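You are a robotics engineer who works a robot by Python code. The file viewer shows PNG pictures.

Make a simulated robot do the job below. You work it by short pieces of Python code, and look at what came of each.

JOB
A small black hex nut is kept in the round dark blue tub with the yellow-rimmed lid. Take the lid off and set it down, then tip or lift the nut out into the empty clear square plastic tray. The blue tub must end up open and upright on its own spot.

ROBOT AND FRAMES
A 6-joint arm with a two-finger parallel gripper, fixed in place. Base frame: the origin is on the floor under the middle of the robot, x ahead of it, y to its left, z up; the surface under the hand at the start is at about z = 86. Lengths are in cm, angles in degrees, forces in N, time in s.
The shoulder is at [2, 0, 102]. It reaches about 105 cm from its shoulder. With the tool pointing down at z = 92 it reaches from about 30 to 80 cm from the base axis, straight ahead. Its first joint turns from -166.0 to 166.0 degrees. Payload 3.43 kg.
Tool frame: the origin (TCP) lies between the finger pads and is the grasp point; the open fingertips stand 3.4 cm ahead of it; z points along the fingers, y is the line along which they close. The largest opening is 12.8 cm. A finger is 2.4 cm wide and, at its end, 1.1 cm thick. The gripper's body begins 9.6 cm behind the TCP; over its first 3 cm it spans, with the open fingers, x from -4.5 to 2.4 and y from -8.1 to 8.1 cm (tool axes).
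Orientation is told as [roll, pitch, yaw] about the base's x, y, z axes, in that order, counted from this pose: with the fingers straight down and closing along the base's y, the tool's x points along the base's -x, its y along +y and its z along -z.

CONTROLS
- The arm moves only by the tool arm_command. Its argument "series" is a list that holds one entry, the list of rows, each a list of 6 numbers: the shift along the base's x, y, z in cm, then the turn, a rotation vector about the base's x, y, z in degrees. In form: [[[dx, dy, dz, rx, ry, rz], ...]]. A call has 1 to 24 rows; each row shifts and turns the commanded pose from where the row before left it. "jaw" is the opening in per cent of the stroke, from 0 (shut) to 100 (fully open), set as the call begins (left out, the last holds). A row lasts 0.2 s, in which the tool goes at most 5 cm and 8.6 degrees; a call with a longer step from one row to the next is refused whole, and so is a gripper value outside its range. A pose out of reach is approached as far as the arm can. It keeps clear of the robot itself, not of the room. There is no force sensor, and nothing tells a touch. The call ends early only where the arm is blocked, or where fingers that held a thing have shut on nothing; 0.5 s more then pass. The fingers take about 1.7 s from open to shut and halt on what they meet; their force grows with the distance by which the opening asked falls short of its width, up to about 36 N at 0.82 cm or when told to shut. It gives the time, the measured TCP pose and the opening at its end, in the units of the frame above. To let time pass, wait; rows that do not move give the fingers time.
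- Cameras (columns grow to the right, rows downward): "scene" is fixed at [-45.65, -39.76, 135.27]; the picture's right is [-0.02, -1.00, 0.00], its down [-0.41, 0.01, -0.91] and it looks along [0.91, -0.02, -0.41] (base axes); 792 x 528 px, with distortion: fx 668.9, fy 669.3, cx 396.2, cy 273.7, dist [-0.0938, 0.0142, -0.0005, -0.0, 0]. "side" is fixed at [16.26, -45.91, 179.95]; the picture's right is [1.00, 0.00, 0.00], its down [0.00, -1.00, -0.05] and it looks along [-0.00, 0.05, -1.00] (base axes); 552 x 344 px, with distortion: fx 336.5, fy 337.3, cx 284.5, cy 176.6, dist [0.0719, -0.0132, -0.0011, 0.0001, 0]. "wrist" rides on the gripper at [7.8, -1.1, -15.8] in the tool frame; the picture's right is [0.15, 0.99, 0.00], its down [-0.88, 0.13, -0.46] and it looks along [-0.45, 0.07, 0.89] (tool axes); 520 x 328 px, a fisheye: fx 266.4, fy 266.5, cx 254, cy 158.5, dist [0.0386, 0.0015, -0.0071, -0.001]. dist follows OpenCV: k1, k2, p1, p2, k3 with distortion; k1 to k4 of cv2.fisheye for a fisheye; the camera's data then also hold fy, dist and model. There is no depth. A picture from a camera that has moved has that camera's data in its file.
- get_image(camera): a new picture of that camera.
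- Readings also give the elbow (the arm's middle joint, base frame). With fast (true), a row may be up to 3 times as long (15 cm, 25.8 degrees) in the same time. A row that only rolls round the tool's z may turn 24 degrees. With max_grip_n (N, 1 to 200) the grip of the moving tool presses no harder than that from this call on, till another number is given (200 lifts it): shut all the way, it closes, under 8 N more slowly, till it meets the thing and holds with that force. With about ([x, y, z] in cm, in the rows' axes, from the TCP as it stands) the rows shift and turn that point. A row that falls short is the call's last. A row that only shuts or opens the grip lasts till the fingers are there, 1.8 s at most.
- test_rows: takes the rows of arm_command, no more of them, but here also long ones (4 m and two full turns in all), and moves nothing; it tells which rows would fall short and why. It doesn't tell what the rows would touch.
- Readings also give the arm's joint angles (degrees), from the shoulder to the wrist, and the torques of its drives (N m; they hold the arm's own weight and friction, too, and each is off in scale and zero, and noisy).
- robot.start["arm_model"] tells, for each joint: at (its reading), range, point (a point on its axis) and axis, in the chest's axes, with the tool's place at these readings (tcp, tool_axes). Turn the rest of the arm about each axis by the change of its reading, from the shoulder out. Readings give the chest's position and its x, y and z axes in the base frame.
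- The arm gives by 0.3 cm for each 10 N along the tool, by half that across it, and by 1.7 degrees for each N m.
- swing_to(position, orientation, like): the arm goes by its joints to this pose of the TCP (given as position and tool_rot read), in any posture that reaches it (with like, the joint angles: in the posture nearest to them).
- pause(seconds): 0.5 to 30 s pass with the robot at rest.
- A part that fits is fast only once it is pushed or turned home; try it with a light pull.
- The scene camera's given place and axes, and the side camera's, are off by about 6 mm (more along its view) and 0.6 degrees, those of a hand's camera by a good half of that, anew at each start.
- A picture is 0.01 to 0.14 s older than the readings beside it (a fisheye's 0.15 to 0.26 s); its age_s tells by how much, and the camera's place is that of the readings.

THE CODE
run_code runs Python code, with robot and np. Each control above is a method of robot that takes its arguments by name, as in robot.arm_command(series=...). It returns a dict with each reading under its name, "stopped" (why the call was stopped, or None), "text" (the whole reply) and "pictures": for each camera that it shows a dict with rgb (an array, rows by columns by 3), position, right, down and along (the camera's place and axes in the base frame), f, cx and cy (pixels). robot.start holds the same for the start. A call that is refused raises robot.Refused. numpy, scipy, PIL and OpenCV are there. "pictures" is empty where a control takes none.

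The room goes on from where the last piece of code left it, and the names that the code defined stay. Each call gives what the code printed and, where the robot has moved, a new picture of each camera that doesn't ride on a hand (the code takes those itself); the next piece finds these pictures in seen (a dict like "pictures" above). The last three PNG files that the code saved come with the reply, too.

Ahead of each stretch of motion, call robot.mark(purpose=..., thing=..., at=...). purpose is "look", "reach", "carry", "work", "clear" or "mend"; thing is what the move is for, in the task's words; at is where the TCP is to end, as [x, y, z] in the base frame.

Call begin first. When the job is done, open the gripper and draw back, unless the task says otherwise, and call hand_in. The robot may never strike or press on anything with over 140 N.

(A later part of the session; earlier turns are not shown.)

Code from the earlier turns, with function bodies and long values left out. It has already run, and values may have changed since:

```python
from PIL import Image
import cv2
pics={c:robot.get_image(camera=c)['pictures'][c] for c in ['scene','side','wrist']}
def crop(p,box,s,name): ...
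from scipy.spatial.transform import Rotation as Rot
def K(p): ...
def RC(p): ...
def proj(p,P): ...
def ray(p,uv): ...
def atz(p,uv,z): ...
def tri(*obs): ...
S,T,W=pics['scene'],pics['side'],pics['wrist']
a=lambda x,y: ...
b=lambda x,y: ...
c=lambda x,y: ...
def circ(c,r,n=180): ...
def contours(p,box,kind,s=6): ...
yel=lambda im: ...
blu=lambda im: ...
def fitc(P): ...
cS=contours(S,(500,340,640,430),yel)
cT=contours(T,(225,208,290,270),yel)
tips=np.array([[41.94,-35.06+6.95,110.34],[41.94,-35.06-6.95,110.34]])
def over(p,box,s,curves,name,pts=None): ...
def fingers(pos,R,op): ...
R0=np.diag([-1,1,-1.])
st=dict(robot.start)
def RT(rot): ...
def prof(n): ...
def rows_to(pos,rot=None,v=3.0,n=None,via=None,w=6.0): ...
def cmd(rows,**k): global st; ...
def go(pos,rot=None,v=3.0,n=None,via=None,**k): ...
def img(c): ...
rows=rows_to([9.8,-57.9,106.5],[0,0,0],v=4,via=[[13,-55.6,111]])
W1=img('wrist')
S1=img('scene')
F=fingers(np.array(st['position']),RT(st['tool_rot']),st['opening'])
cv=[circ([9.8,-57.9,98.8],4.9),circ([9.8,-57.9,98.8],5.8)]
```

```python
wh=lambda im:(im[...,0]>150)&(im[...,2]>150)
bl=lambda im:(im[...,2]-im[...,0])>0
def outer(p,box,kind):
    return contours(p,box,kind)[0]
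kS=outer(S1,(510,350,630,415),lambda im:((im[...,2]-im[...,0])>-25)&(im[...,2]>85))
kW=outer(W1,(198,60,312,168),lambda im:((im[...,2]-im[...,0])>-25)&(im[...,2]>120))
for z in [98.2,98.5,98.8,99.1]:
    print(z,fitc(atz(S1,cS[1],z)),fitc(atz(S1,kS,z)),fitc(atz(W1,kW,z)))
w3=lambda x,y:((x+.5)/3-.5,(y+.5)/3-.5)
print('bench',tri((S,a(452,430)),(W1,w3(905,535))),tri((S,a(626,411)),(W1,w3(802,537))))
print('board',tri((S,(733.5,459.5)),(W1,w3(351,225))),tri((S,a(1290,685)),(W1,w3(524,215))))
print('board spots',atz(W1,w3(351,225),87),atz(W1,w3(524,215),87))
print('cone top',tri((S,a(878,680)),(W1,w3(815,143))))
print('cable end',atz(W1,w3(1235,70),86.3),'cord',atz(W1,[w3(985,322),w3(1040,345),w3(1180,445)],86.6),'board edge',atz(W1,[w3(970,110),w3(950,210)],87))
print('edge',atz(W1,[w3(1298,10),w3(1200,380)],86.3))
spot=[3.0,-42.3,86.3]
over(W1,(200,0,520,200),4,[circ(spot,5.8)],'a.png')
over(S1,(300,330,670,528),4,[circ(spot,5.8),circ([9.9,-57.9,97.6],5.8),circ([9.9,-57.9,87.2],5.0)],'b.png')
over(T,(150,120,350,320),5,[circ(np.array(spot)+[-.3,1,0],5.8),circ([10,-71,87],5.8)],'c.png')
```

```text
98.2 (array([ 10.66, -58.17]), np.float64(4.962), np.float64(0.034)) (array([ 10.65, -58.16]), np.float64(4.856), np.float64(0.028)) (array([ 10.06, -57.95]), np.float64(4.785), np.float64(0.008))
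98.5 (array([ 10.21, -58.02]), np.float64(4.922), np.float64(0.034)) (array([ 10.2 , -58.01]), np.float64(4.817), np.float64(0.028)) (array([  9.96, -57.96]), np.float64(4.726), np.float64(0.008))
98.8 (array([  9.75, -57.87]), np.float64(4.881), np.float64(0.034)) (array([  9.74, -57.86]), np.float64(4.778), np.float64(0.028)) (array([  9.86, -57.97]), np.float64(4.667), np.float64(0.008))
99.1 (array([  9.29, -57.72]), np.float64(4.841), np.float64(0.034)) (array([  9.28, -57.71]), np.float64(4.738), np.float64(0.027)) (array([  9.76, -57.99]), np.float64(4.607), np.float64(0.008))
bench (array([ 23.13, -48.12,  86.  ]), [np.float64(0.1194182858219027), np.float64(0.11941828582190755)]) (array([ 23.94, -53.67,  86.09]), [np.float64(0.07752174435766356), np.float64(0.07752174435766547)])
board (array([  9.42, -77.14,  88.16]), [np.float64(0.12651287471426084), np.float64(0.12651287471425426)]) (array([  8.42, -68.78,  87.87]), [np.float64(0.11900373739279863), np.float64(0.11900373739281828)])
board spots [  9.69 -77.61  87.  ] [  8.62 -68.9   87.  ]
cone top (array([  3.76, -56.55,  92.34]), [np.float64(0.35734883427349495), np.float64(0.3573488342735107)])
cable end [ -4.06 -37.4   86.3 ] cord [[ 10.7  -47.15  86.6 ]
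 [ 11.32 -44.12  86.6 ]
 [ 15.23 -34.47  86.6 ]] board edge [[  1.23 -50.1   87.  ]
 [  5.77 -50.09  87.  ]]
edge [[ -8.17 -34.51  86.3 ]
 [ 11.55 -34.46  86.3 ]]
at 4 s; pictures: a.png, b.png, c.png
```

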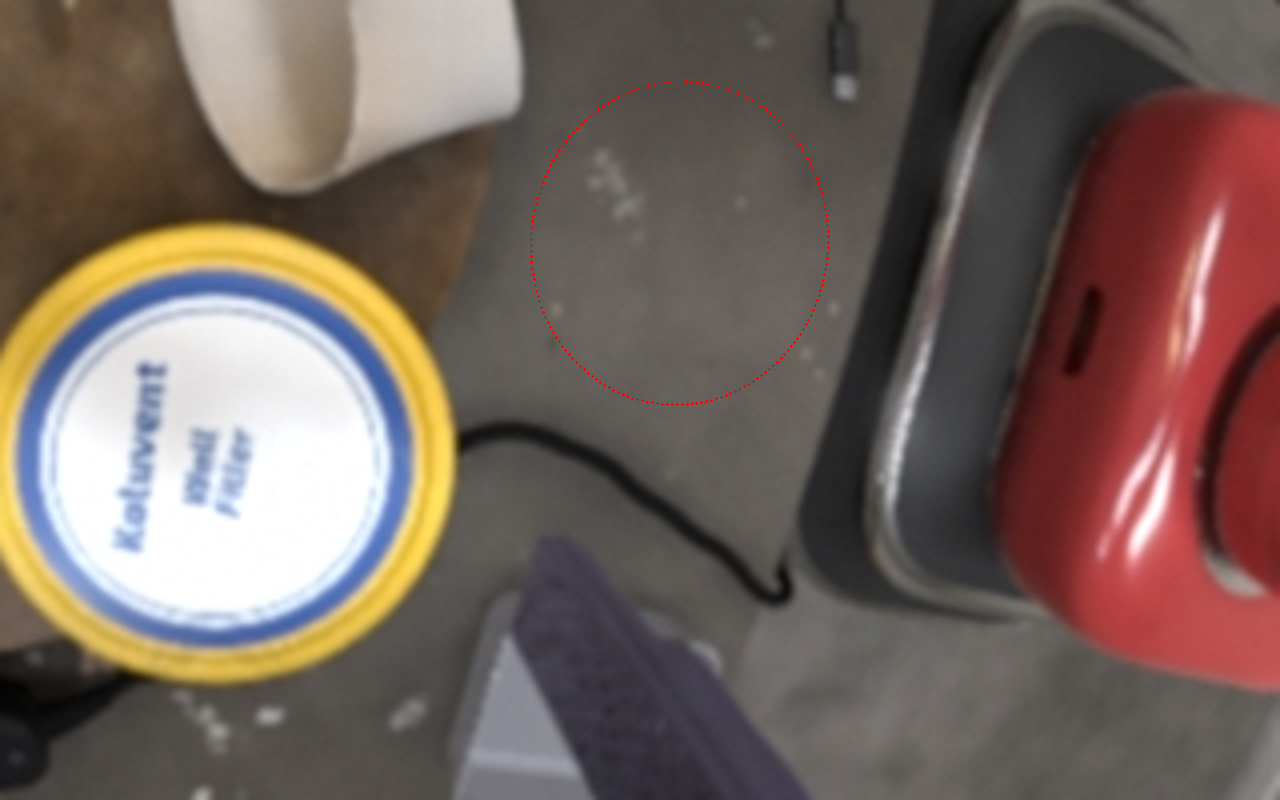

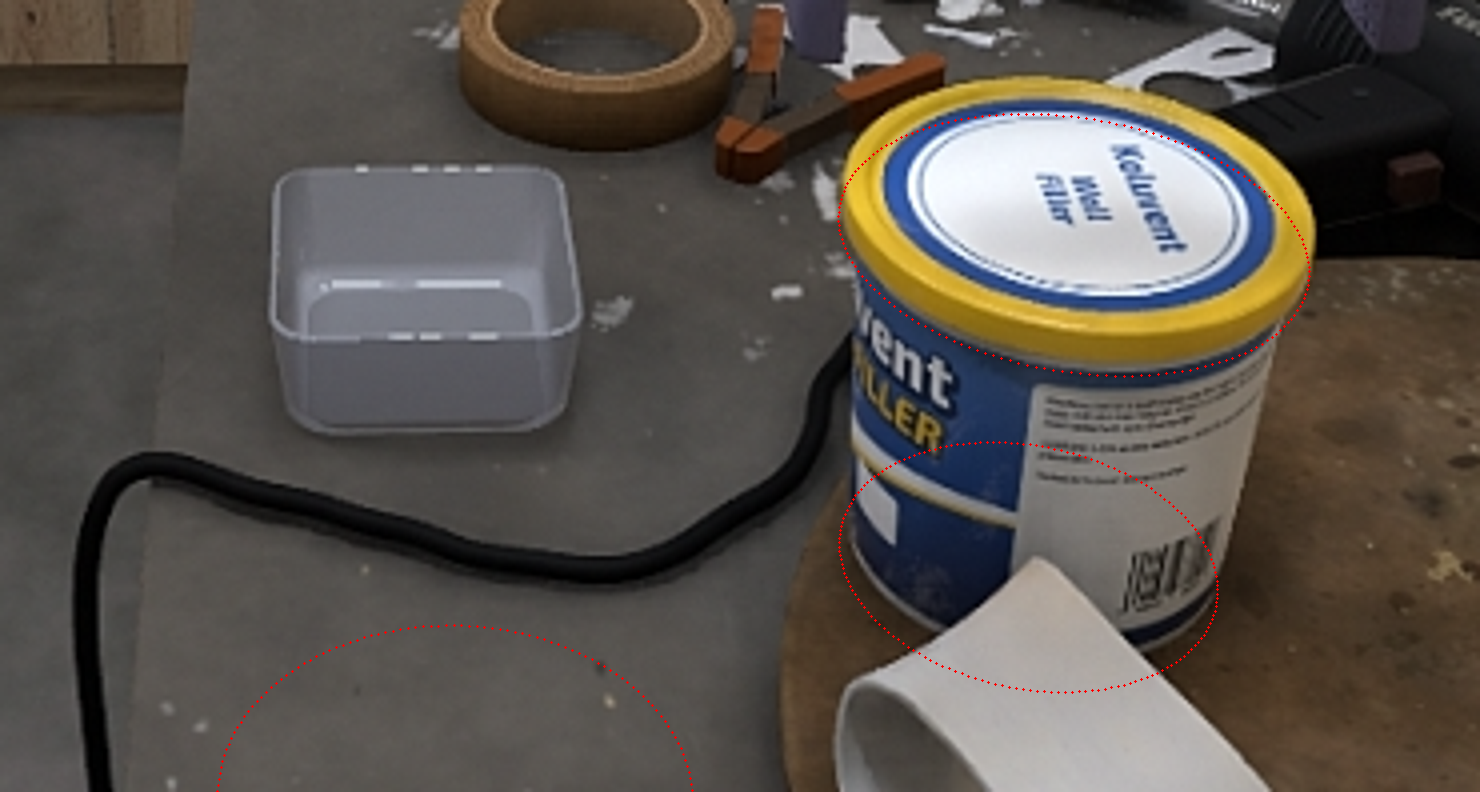

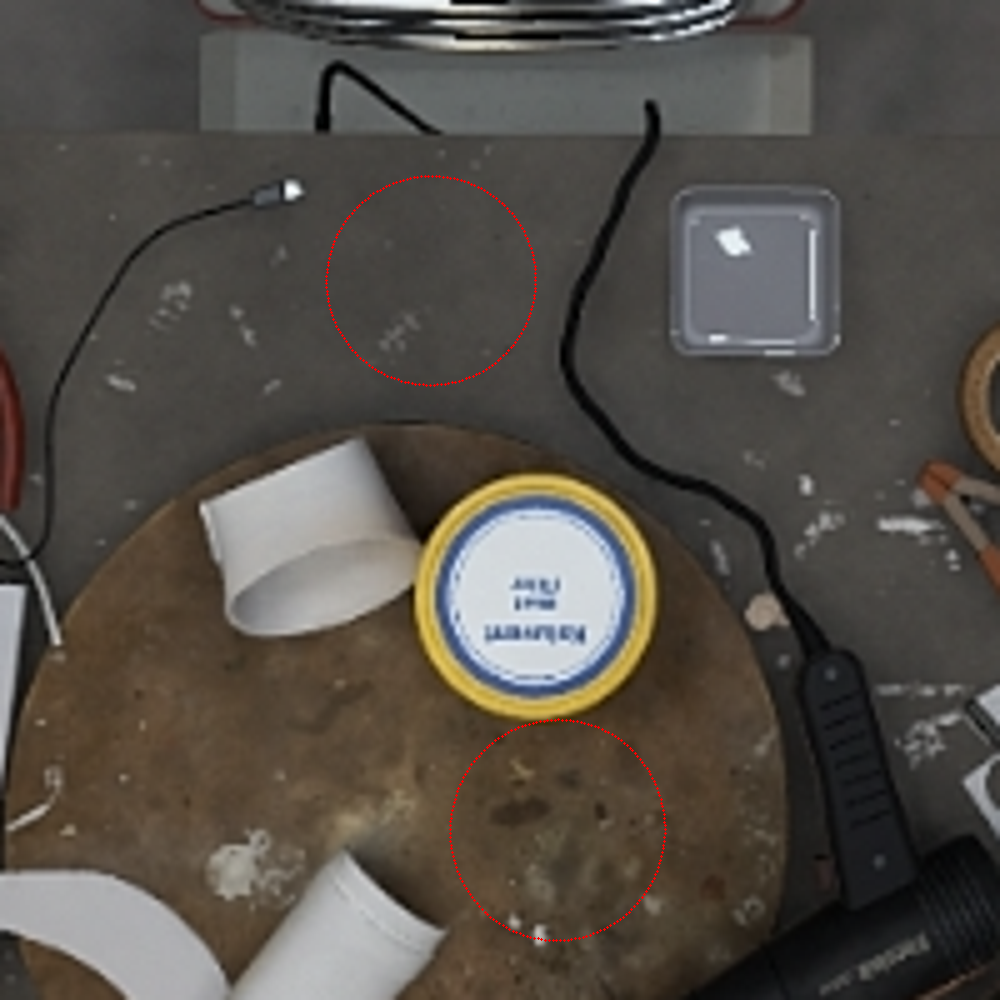

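```python
robot.mark(purpose='reach',thing='yellow-rimmed lid',at=[9.9,-57.97,101.2])
go([9.9,-57.97,101.2],v=1.6)
W2=img('wrist');S2=img('scene')
F=fingers(np.array(st['position']),RT(st['tool_rot']),st['opening'])
over(W2,(120,20,400,220),5,F,'a.png')
over(S2,(480,320,660,510),6,F,'b.png')
```

```text
{'stopped': None, 'clock': 6.2, 'position': [9.85, -57.84, 101.15], 'tool_rot': [0.0, 0.0, -0.1], 'opening': 12.81, 'joint angles': [82.2, 23.3, 0.0, 87.5, 0.1, 69.1, -82.2], 'joint torques': [0.8, -22.36, 1.51, -7.71, -0.16, -0.09, 0.12]}
at 6 s; pictures: scene, side, a.png, b.png
```

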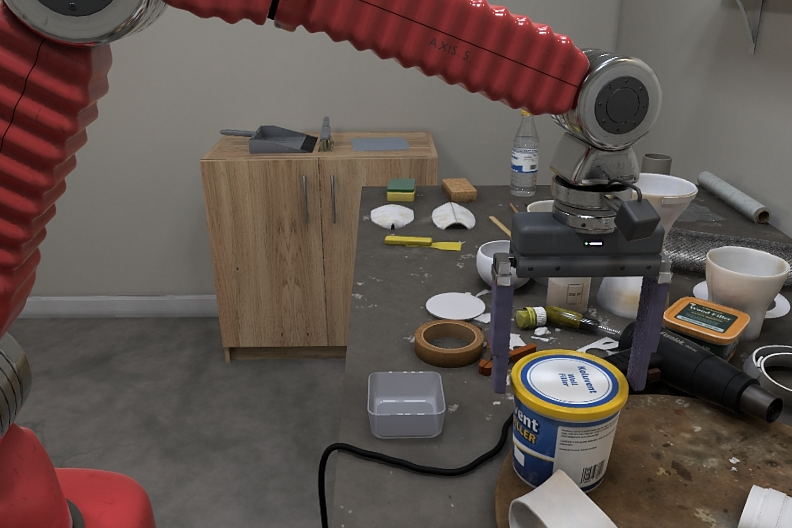

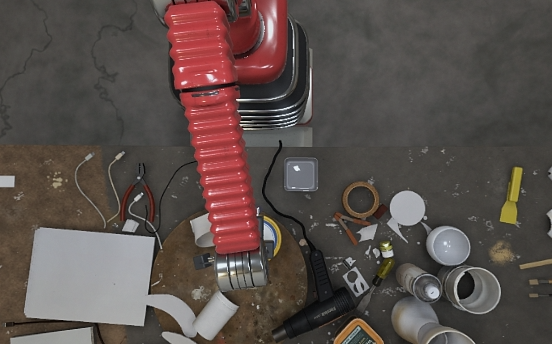

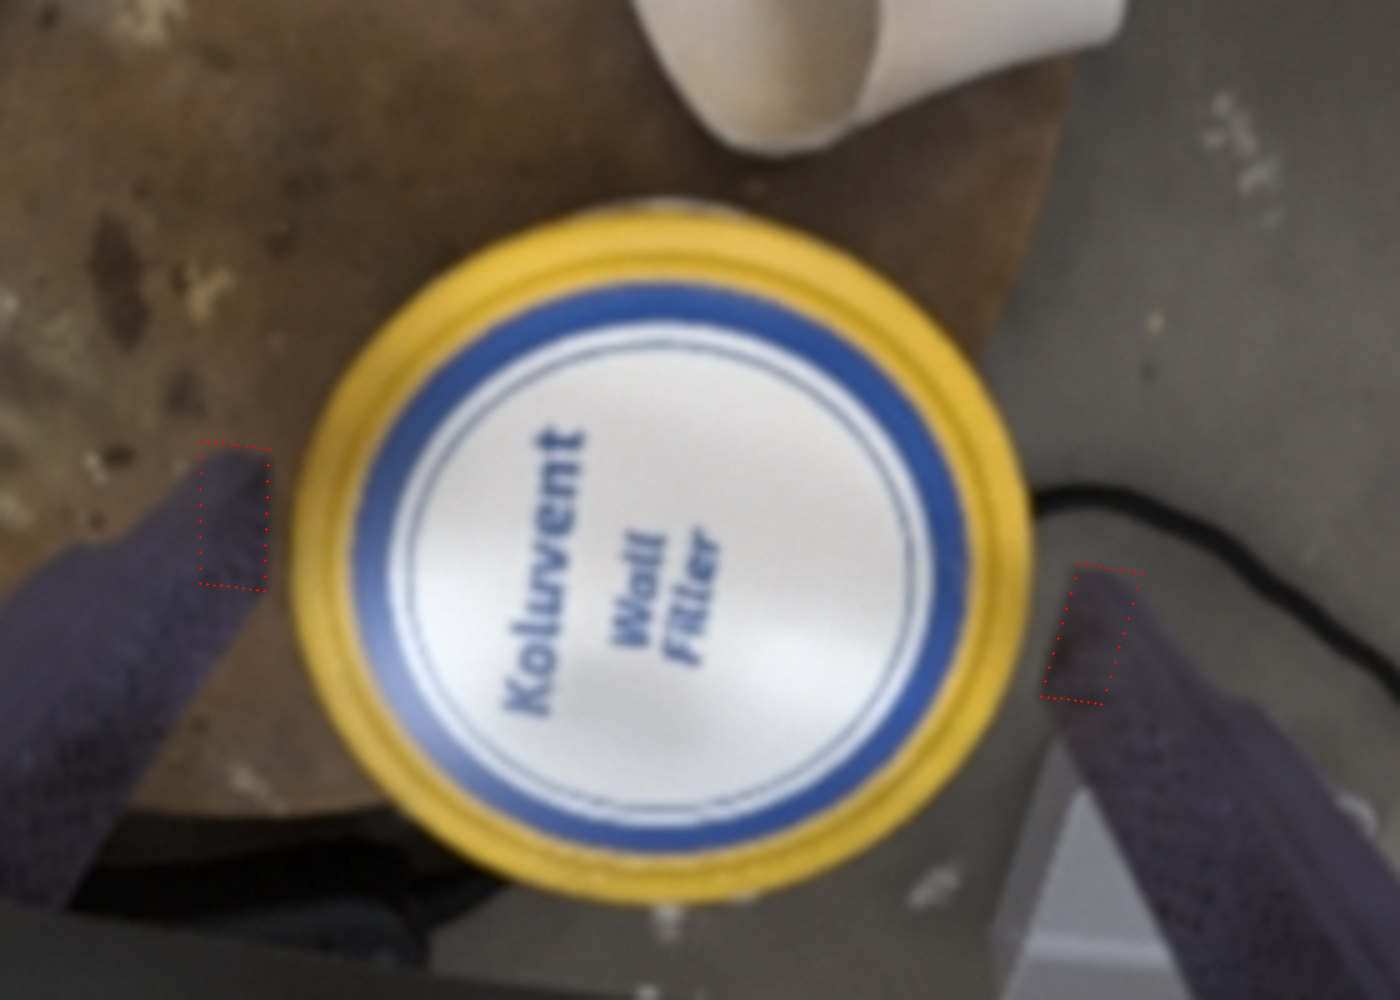

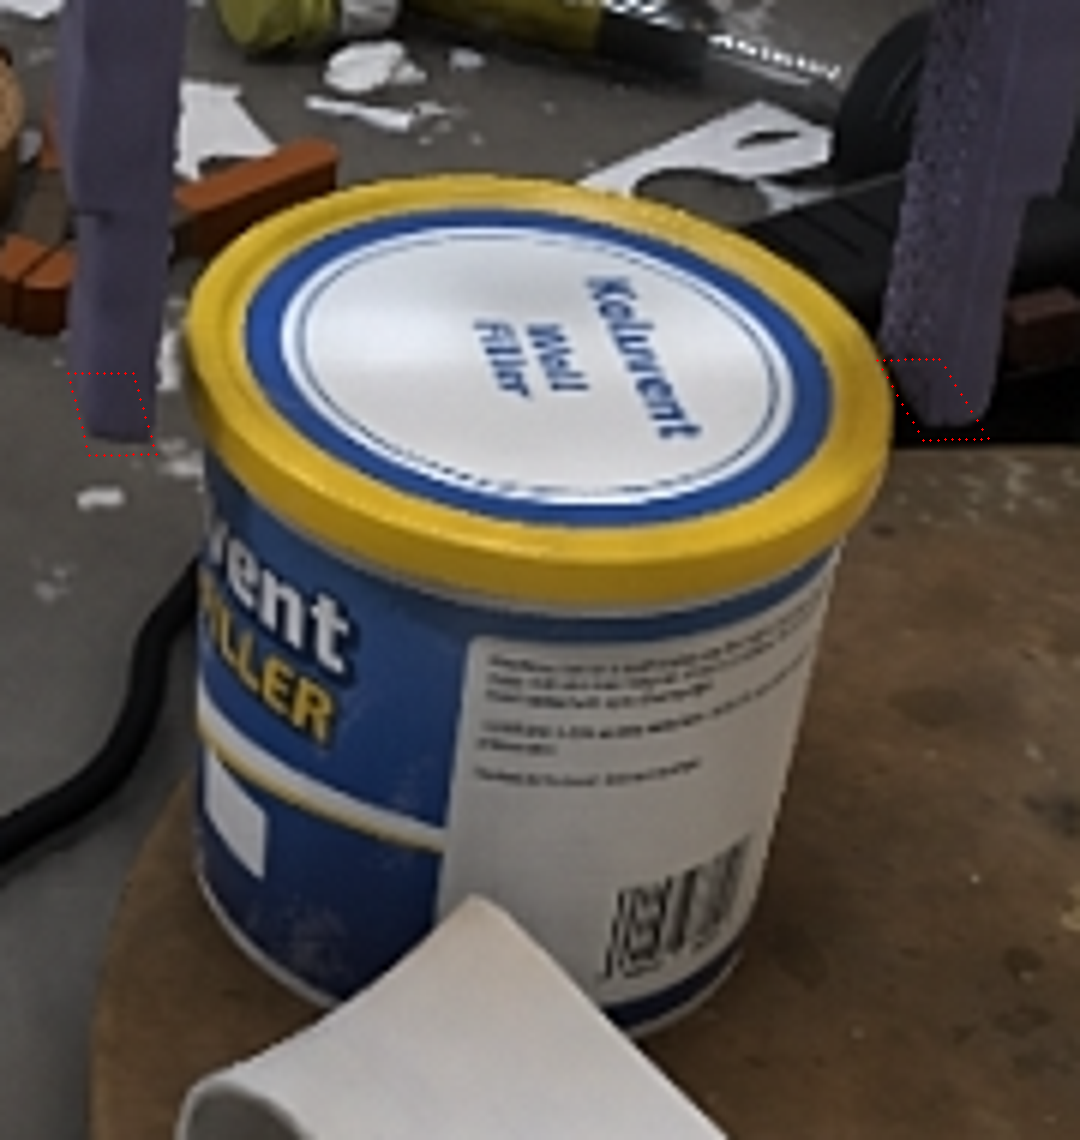

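```python
cmd([[0]*6],jaw=0,max_grip_n=15)
if 11.0<st['opening']<12:
    robot.mark(purpose='carry',thing='yellow-rimmed lid',at=[3.3,-41.8,89.5])
    cmd(np.c_[np.zeros((5,2)),np.diff(prof(5))*3.0,np.zeros((5,3))].tolist())
W3=img('wrist');S3=img('scene')
over(W3,(120,20,400,220),4,[],'a.png')
over(S3,(480,300,660,510),5,[],'b.png')
```

```text
{'stopped': None, 'clock': 7.5, 'position': [9.86, -57.87, 101.13], 'tool_rot': [0.0, 0.0, -0.1], 'opening': 11.77, 'joint angles': [82.2, 23.4, 0.0, 87.5, 0.1, 69.1, -82.2], 'joint torques': [0.89, -22.55, 1.69, -8.01, -0.08, -0.02, 0.06]}
{'stopped': None, 'clock': 9.0, 'position': [9.97, -57.85, 104.27], 'tool_rot': [0.0, 0.0, -0.1], 'opening': 11.82, 'joint angles': [82.2, 22.3, 0.0, 84.7, 0.1, 73.0, -82.2], 'joint torques': [0.96, -21.72, 1.32, -8.22, -0.31, -0.02, 0.08]}
at 9 s; pictures: scene, side, a.png, b.png
```

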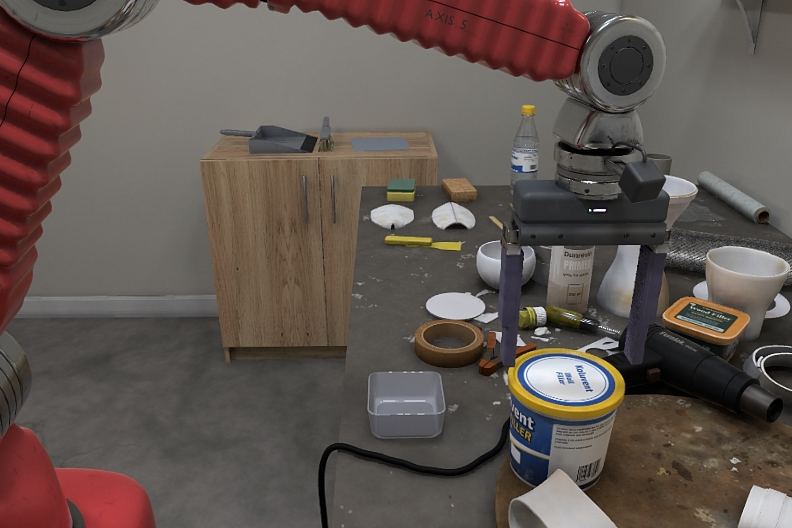

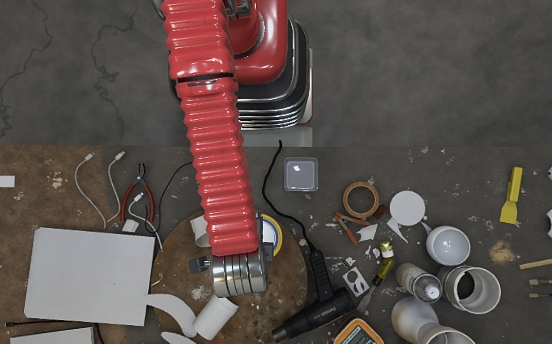

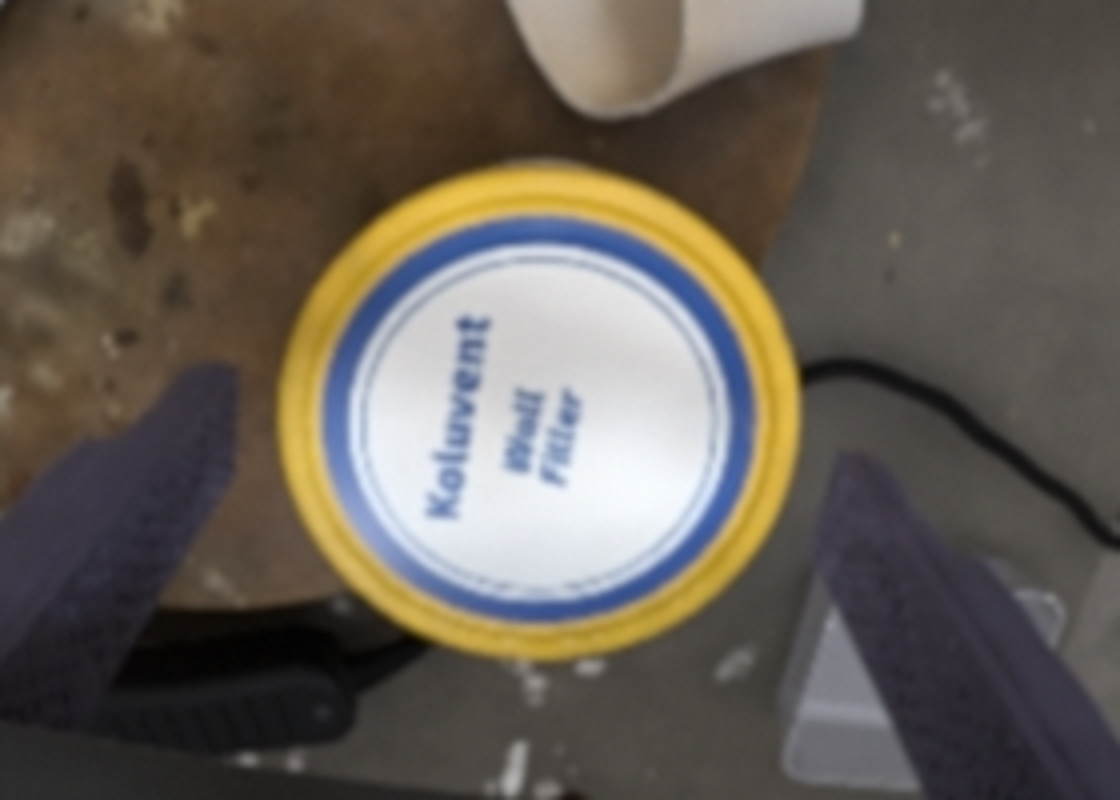

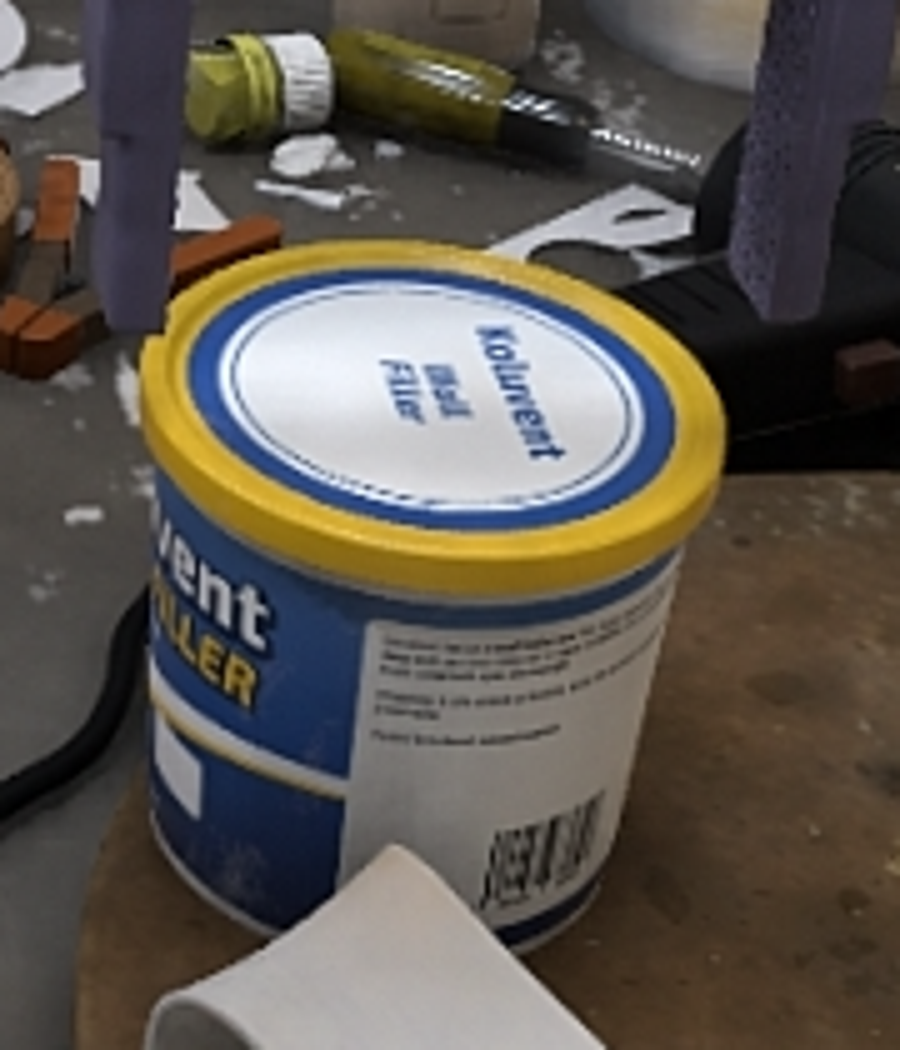

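```python
print(st['text'])
r=robot.get_image(camera='wrist');print(r['text'])
isb=lambda im:((im[...,2]-im[...,0])>-25)&(im[...,2]>95)
yel2=lambda im:((im[...,0]-im[...,2])>85)
for nm,Wk,Sk,bx in [('1',W1,S1,(188,48,322,178)),('2',W2,S2,(170,54,335,208)),('3',W3,S3,(182,52,328,192))]:
    cw=contours(Wk,bx,yel2); cs=contours(Sk,(500,340,640,430),yel)
    for z in [98.4,98.7,99.0]:
        print(nm,z,'W in',fitc(atz(Wk,cw[1],z)),'W out',fitc(atz(Wk,cw[0],z)),'S in',fitc(atz(Sk,cs[1],z)))
```

```text
clock: 9.0
position: [9.97, -57.85, 104.27]
tool_rot: [0.0, 0.0, -0.1]
opening: 11.82
joint angles: [82.2, 22.3, 0.0, 84.7, 0.1, 73.0, -82.2]
joint torques: [0.96, -21.72, 1.32, -8.22, -0.31, -0.02, 0.08]
elbow: [4.69, -18.48, 137.06]
joints allow a turn about the tool's z of: [250.0, -90.0]
chest position: [0.07, 0.02, 101.81]
chest axes: [[1.0, -0.0002, -0.0001], [0.0002, 1.0, 0.0], [0.0001, 0.0, 1.0]]
taken
1 98.4 W in (array([ 10.02, -57.96]), np.float64(4.861), np.float64(0.012)) W out (array([  9.96, -57.95]), np.float64(5.746), np.float64(0.019)) S in (array([ 10.37, -58.07]), np.float64(4.947), np.float64(0.036))
1 98.7 W in (array([  9.92, -57.97]), np.float64(4.801), np.float64(0.011)) W out (array([  9.87, -57.97]), np.float64(5.674), np.float64(0.018)) S in (array([  9.91, -57.92]), np.float64(4.906), np.float64(0.035))
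1 99.0 W in (array([  9.82, -57.98]), np.float64(4.74), np.float64(0.011)) W out (array([  9.77, -57.98]), np.float64(5.602), np.float64(0.018)) S in (array([  9.46, -57.77]), np.float64(4.866), np.float64(0.035))
2 98.4 W in (array([  9.98, -58.01]), np.float64(4.855), np.float64(0.013)) W out (array([  9.93, -57.98]), np.float64(5.693), np.float64(0.034)) S in (array([ 10.37, -58.07]), np.float64(4.954), np.float64(0.032))
2 98.7 W in (array([  9.85, -58.02]), np.float64(4.777), np.float64(0.012)) W out (array([  9.81, -57.99]), np.float64(5.601), np.float64(0.034)) S in (array([  9.92, -57.93]), np.float64(4.914), np.float64(0.031))
2 99.0 W in (array([  9.73, -58.04]), np.float64(4.698), np.float64(0.012)) W out (array([  9.68, -58.01]), np.float64(5.509), np.float64(0.033)) S in (array([  9.46, -57.78]), np.float64(4.874), np.float64(0.031))
3 98.4 W in (array([ 10.39, -57.76]), np.float64(4.867), np.float64(0.011)) W out (array([ 10.33, -57.75]), np.float64(5.71), np.float64(0.021)) S in (array([ 10.66, -57.81]), np.float64(4.954), np.float64(0.042))
3 98.7 W in (array([ 10.28, -57.77]), np.float64(4.799), np.float64(0.011)) W out (array([ 10.22, -57.76]), np.float64(5.631), np.float64(0.021)) S in (array([ 10.2 , -57.66]), np.float64(4.913), np.float64(0.042))
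3 99.0 W in (array([ 10.16, -57.79]), np.float64(4.731), np.float64(0.011)) W out (array([ 10.11, -57.78]), np.float64(5.551), np.float64(0.021)) S in (array([  9.74, -57.51]), np.float64(4.873), np.float64(0.042))
at 11 s; pictures: none, as the robot has not moved
```

```python
r=robot.get_image(camera='wrist');print(r['text'])
W4=r['pictures']['wrist'];S4=img('scene')
over(W4,(120,20,400,220),4,[],'a.png')
over(S4,(480,300,660,510),5,[],'b.png')
```

```text
taken
at 13 s; pictures: a.png, b.png
```

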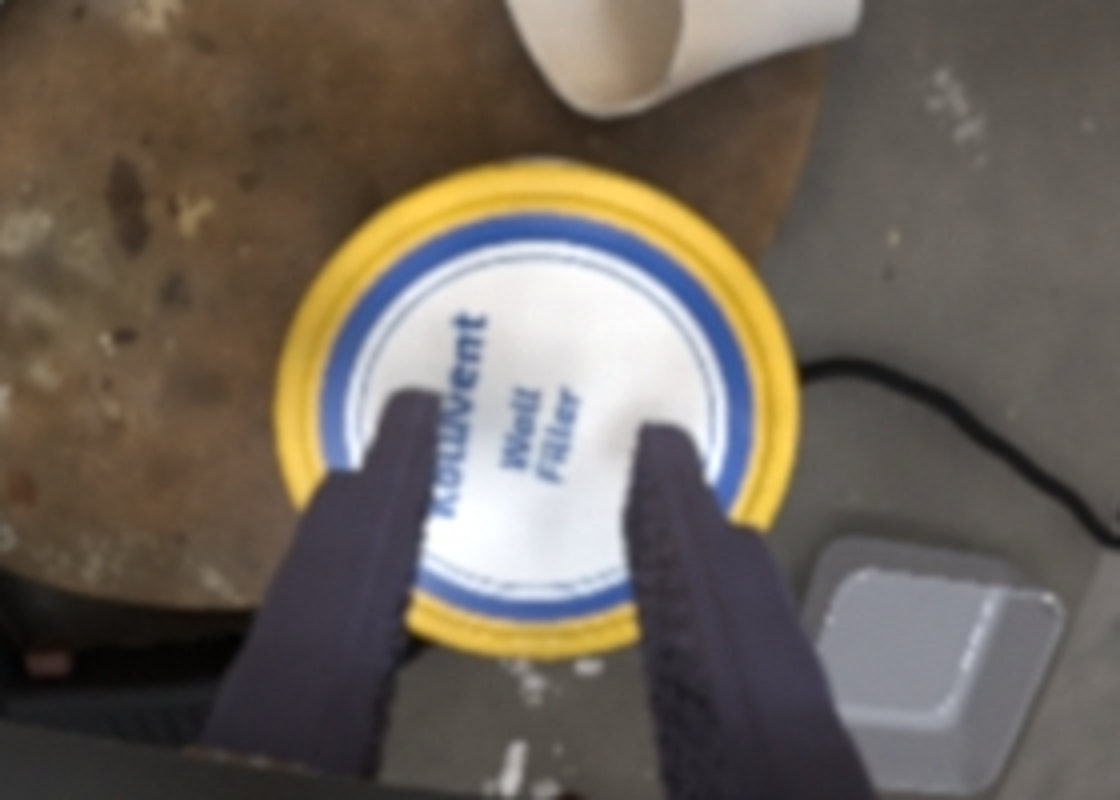

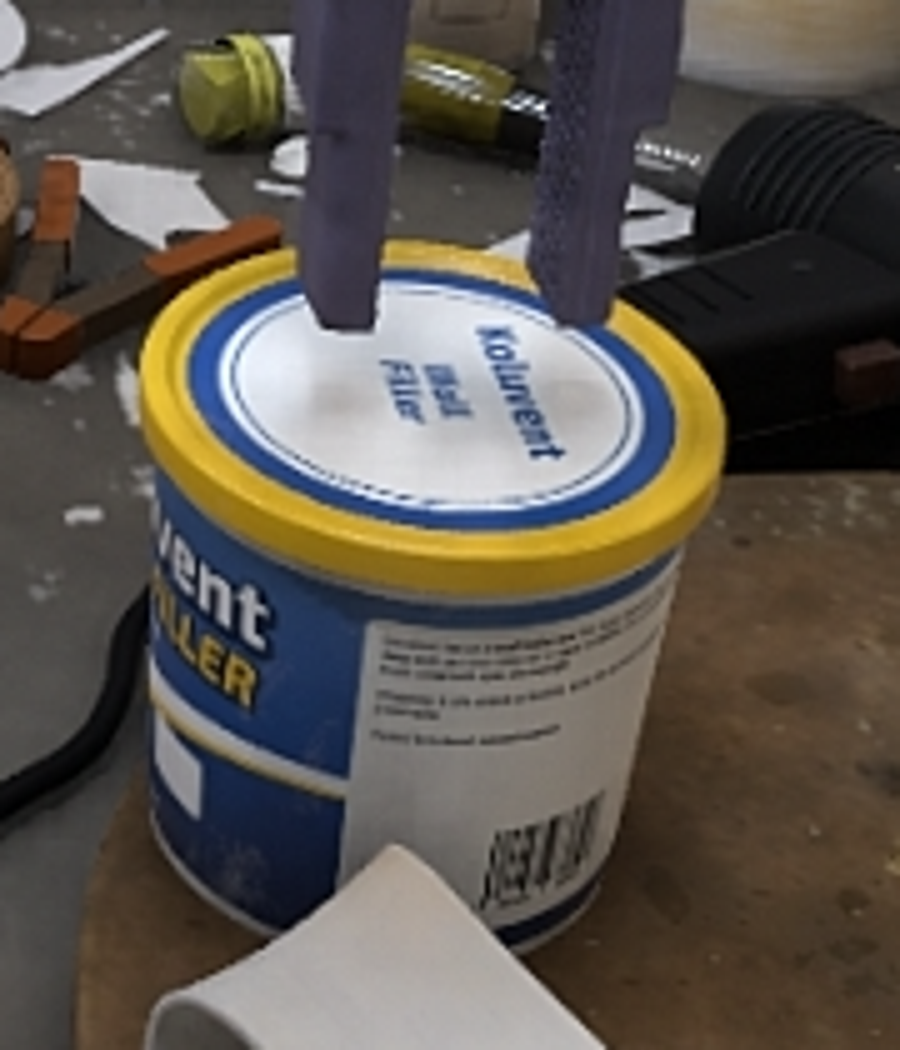

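```python
CP=np.array([9.9,-57.88,104.18]); CR=np.array([0,0,0.])
_cmd=cmd
def cmd(rows,**k):
    global CP,CR
    r=_cmd(rows,**k)
    if r['stopped'] is None:
        R=Rot.from_euler('xyz',CR,degrees=True)
        for q in rows:
            CP=CP+np.array(q[:3]); R=Rot.from_rotvec(np.radians(q[3:]))*R
        CR=R.as_euler('xyz',degrees=True)
    else:
        CP=np.array(r['position'],float);CR=np.array(r['tool_rot'],float)
    return r
_rows_to=rows_to
def rows_to(*a_,**k):
    global st
    s=st; st={'position':CP,'tool_rot':CR}
    try: return _rows_to(*a_,**k)
    finally: st=s
robot.mark(purpose='mend',thing='yellow-rimmed lid',at=[10.3,-57.73,100.8])
go([10.3,-57.73,103.6],n=9,jaw=100,max_grip_n=200)
if st['opening']>12.6:
    go([10.3,-57.73,100.8],n=4)
    W5=img('wrist')
    cmd([[0]*6],jaw=10.6/12.8*100)
    W6=img('wrist');S6=img('scene')
    over(W5,(120,20,400,220),4,[],'a.png')
    over(W6,(120,20,400,220),4,[],'b.png')
    over(S6,(480,300,660,510),5,[],'c.png')
```

```text
{'stopped': None, 'clock': 16.8, 'position': [10.24, -57.77, 103.56], 'tool_rot': [0.0, 0.1, 0.0], 'opening': 12.82, 'joint angles': [81.8, 22.4, 0.0, 85.4, 0.0, 72.2, -81.7], 'joint torques': [1.12, -22.25, 1.42, -8.15, -0.28, -0.01, 0.09]}
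{'stopped': None, 'clock': 18.1, 'position': [10.33, -57.89, 100.62], 'tool_rot': [0.0, 0.1, 0.0], 'opening': 12.82, 'joint angles': [81.8, 23.5, 0.0, 88.1, 0.0, 68.5, -81.7], 'joint torques': [0.78, -23.2, 1.4, -7.96, -0.14, -0.11, 0.13]}
{'stopped': None, 'clock': 18.8, 'position': [10.34, -57.76, 100.71], 'tool_rot': [0.0, 0.1, -0.1], 'opening': 11.69, 'joint angles': [81.8, 23.4, 0.0, 88.0, 0.0, 68.6, -81.7], 'joint torques': [0.77, -21.73, 1.62, -7.76, 0.01, -0.15, 0.08]}
at 19 s; pictures: scene, side, a.png, b.png, c.png
```

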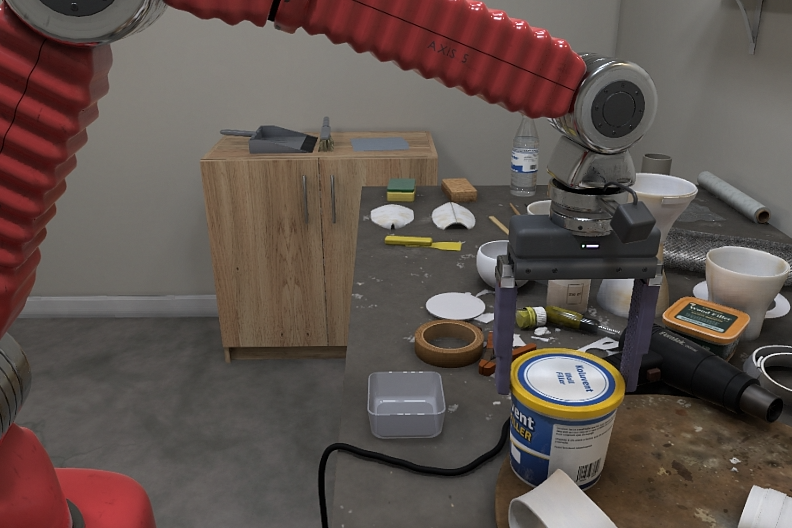

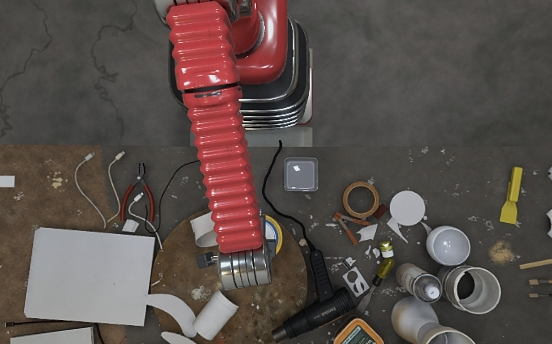

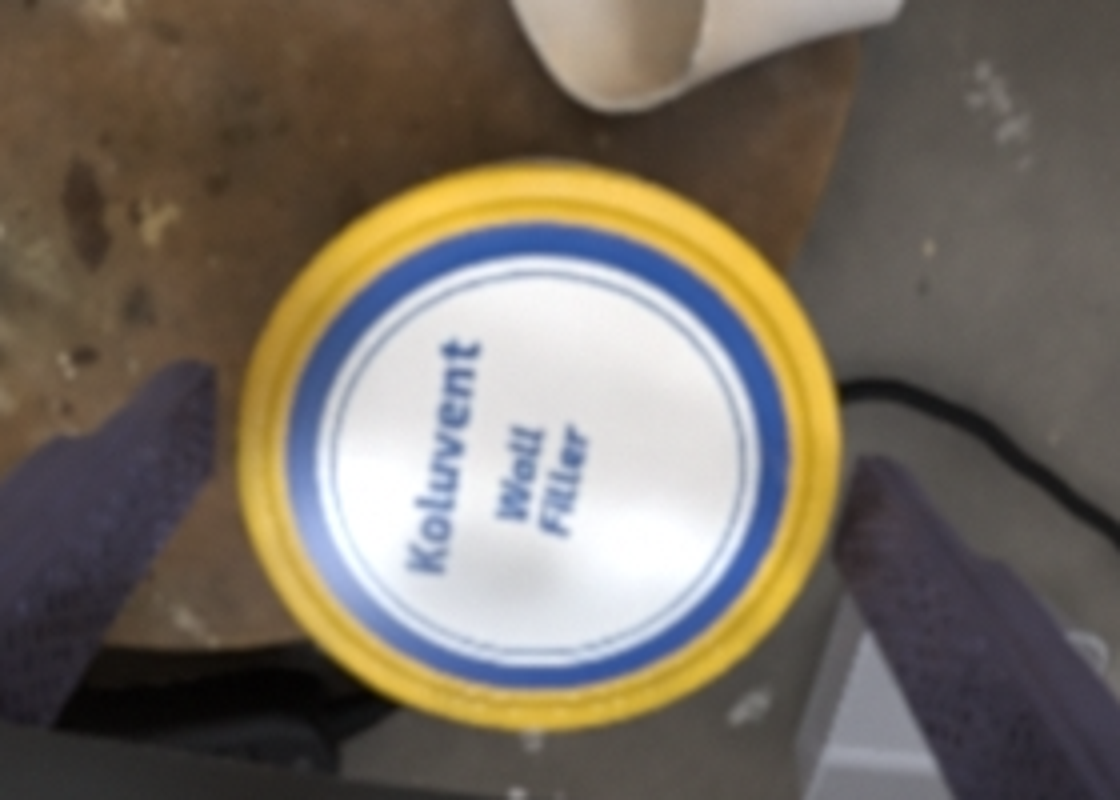

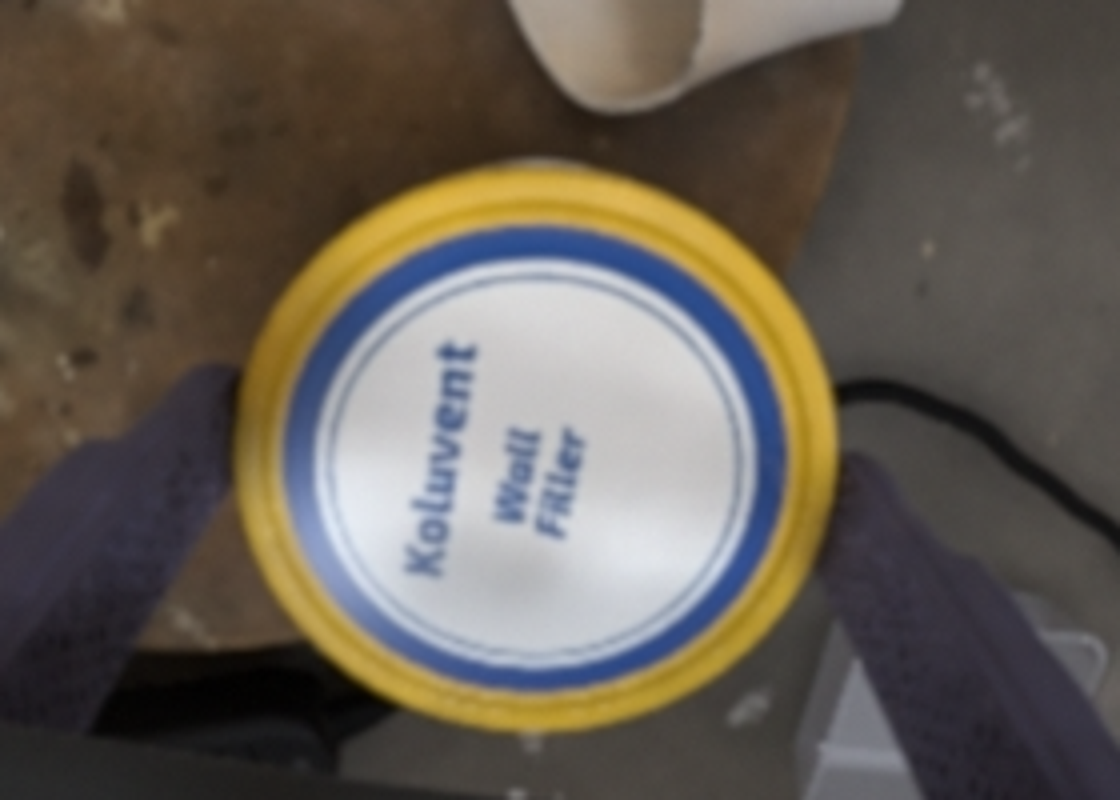

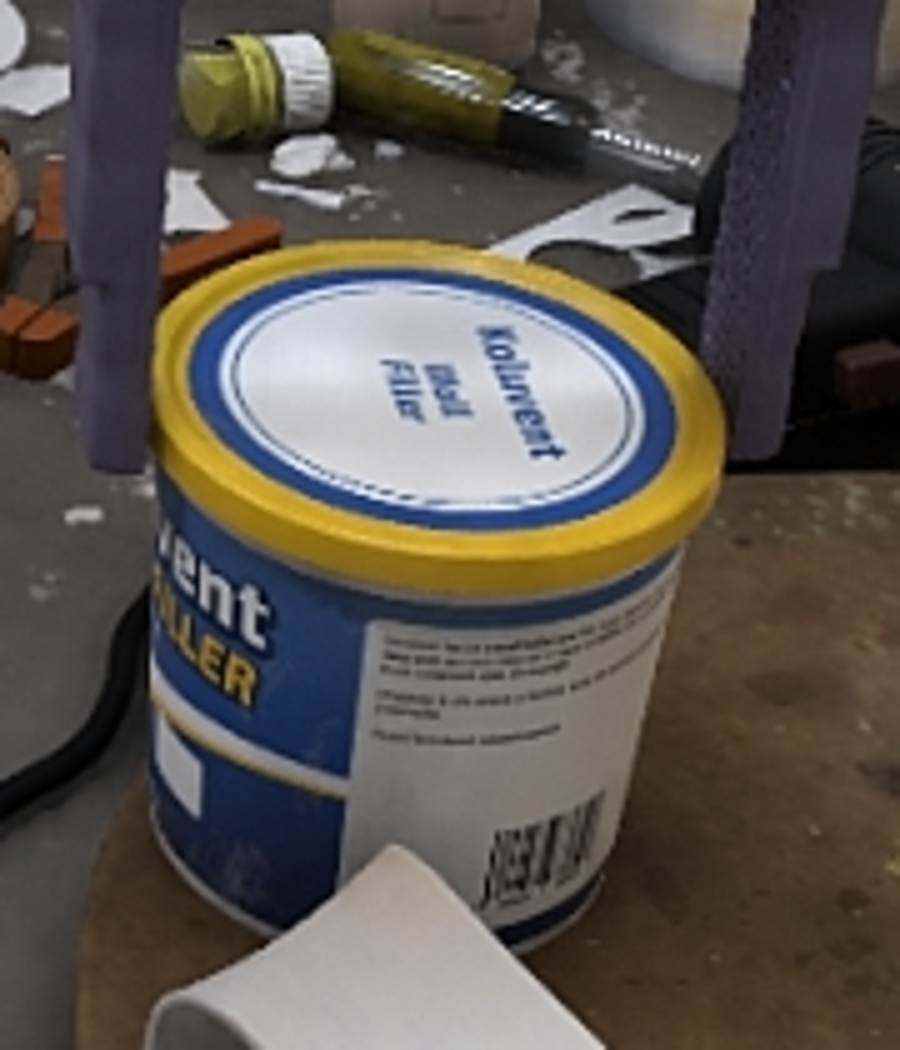

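```python
robot.mark(purpose='carry',thing='yellow-rimmed lid',at=[3.3,-41.8,89.5])
go(CP+[0,0,2.0],n=5)
W7=img('wrist');S7=img('scene')
over(W7,(120,20,400,220),4,[],'a.png')
over(S7,(480,300,660,510),5,[],'b.png')
```

```text
{'stopped': None, 'clock': 20.2, 'position': [10.42, -57.8, 102.79], 'tool_rot': [0.0, 0.1, 0.0], 'opening': 11.69, 'joint angles': [81.7, 22.6, 0.0, 86.2, 0.0, 71.1, -81.6], 'joint torques': [0.62, -26.75, 1.52, -11.22, -0.26, 0.08, 0.05]}
at 20 s; pictures: scene, side, a.png, b.png
```

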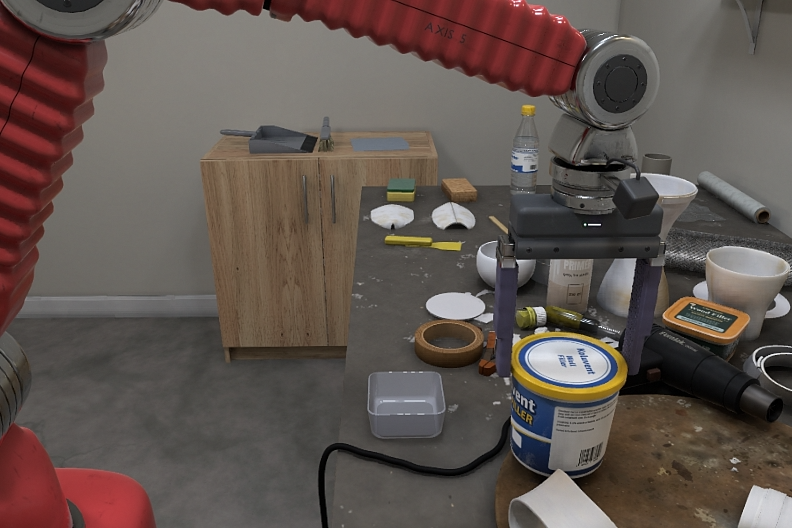

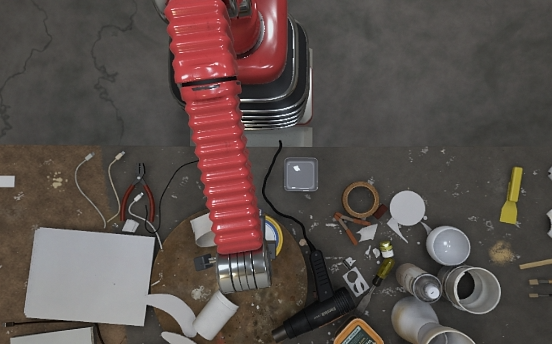

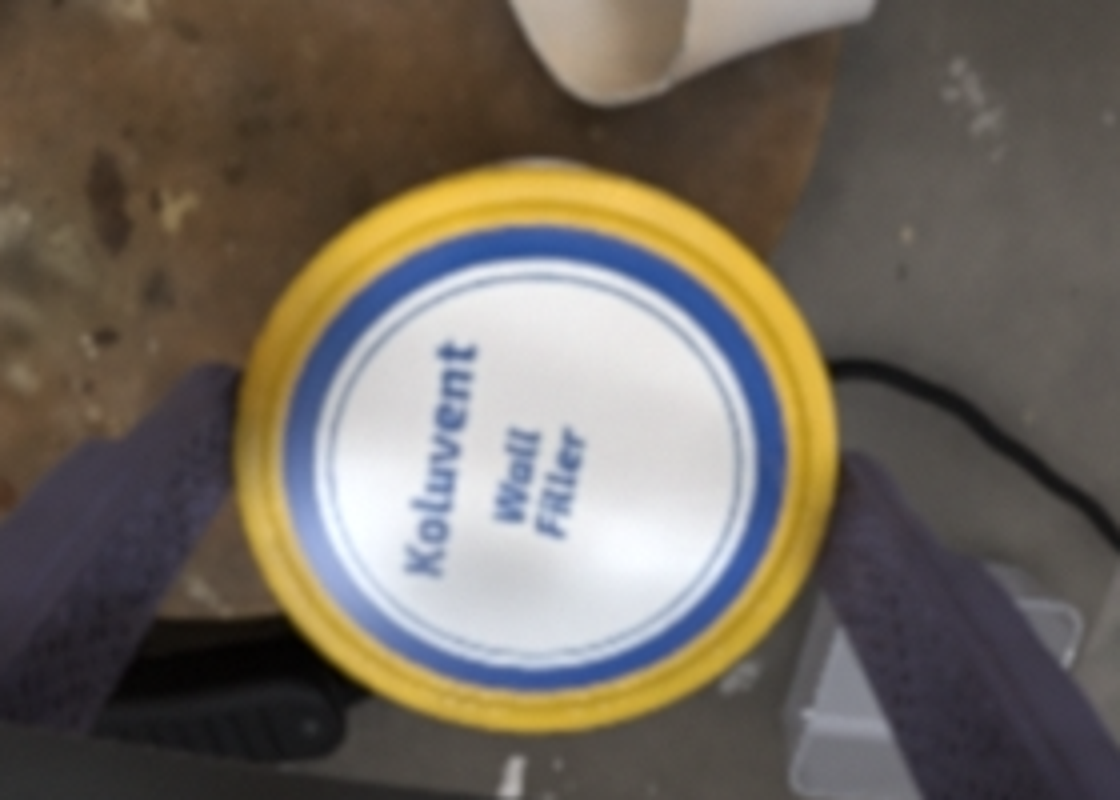

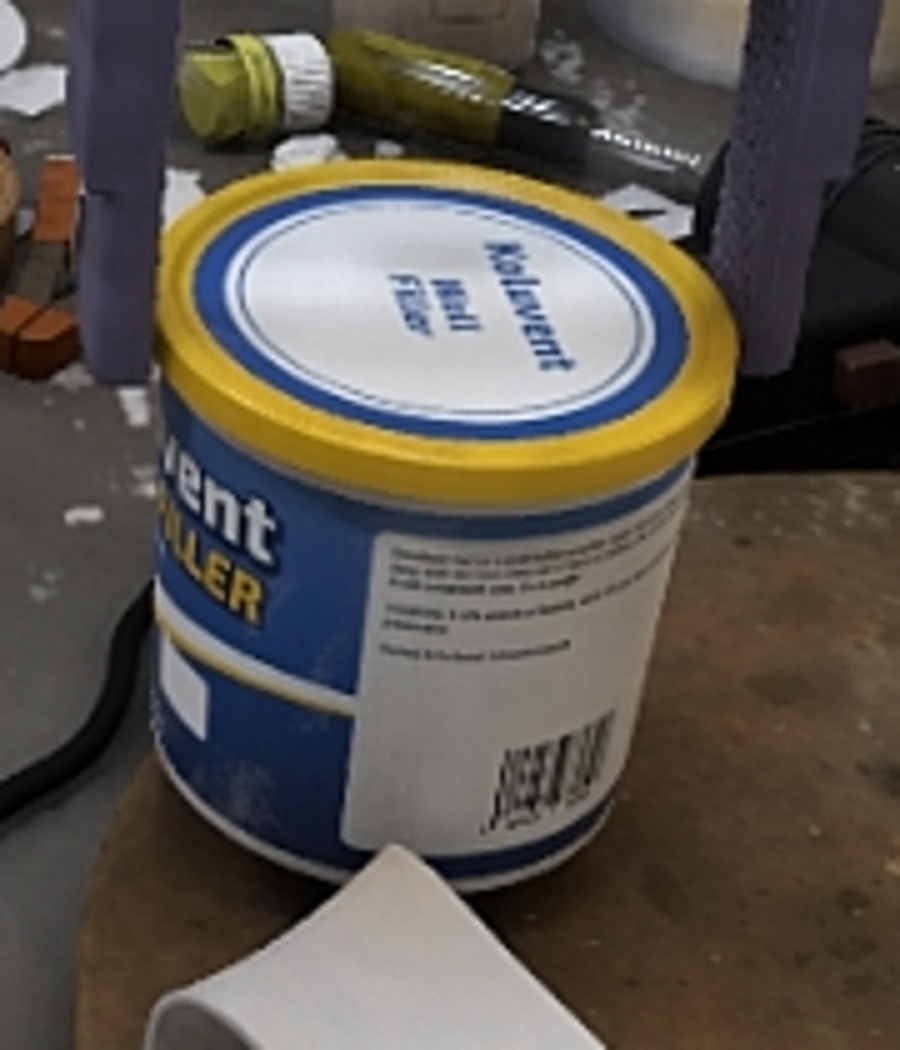

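```python
am=robot.start['arm_model']
def fk(q):
    pts=np.array(am['point'],float);ax=np.array(am['axis'],float);tcp=np.array(am['tcp'],float)
    for i in range(7):
        if np.linalg.norm(ax[i])<.5: continue
        R=Rot.from_rotvec(ax[i]*np.radians(q[i]-am['at'][i])).as_matrix();o=pts[i].copy()
        pts[i+1:]=(pts[i+1:]-o)@R.T+o; ax[i+1:]=ax[i+1:]@R.T; tcp=(tcp-o)@R.T+o
    return pts,ax,tcp
tau0=np.array([0.9,-22.4,1.5,-7.9,-0.17,-0.05,0.1])
def wrench(r,t0=None):
    pts,ax,tcp=fk(r['joint angles']);idx=[0,1,3,4,5,6]
    J=np.array([np.r_[np.cross(ax[i],(tcp-pts[i])/100),ax[i]] for i in idx])
    d=(np.array(r['joint torques'])-(tau0 if t0 is None else t0))[idx]
    return -np.linalg.solve(J,d)
print('load on the hand',wrench(st))
F=fingers(np.array(st['position']),RT(st['tool_rot']),st['opening'])
crop(S7,(490,335,560,405),14,'a.png')
crop(S7,(585,340,655,410),14,'b.png')
c0=[10.35,-57.78]
over(S7,(490,320,650,490),7,[circ(c0+[99.75],5.85),circ(c0+[99.3],5.5),circ(c0+[89.95],5.0)],'c.png')
```

```text
load on the hand [-0.62  1.53 -8.4  -0.51 -0.25 -0.05]
at 20 s; pictures: a.png, b.png, c.png
```

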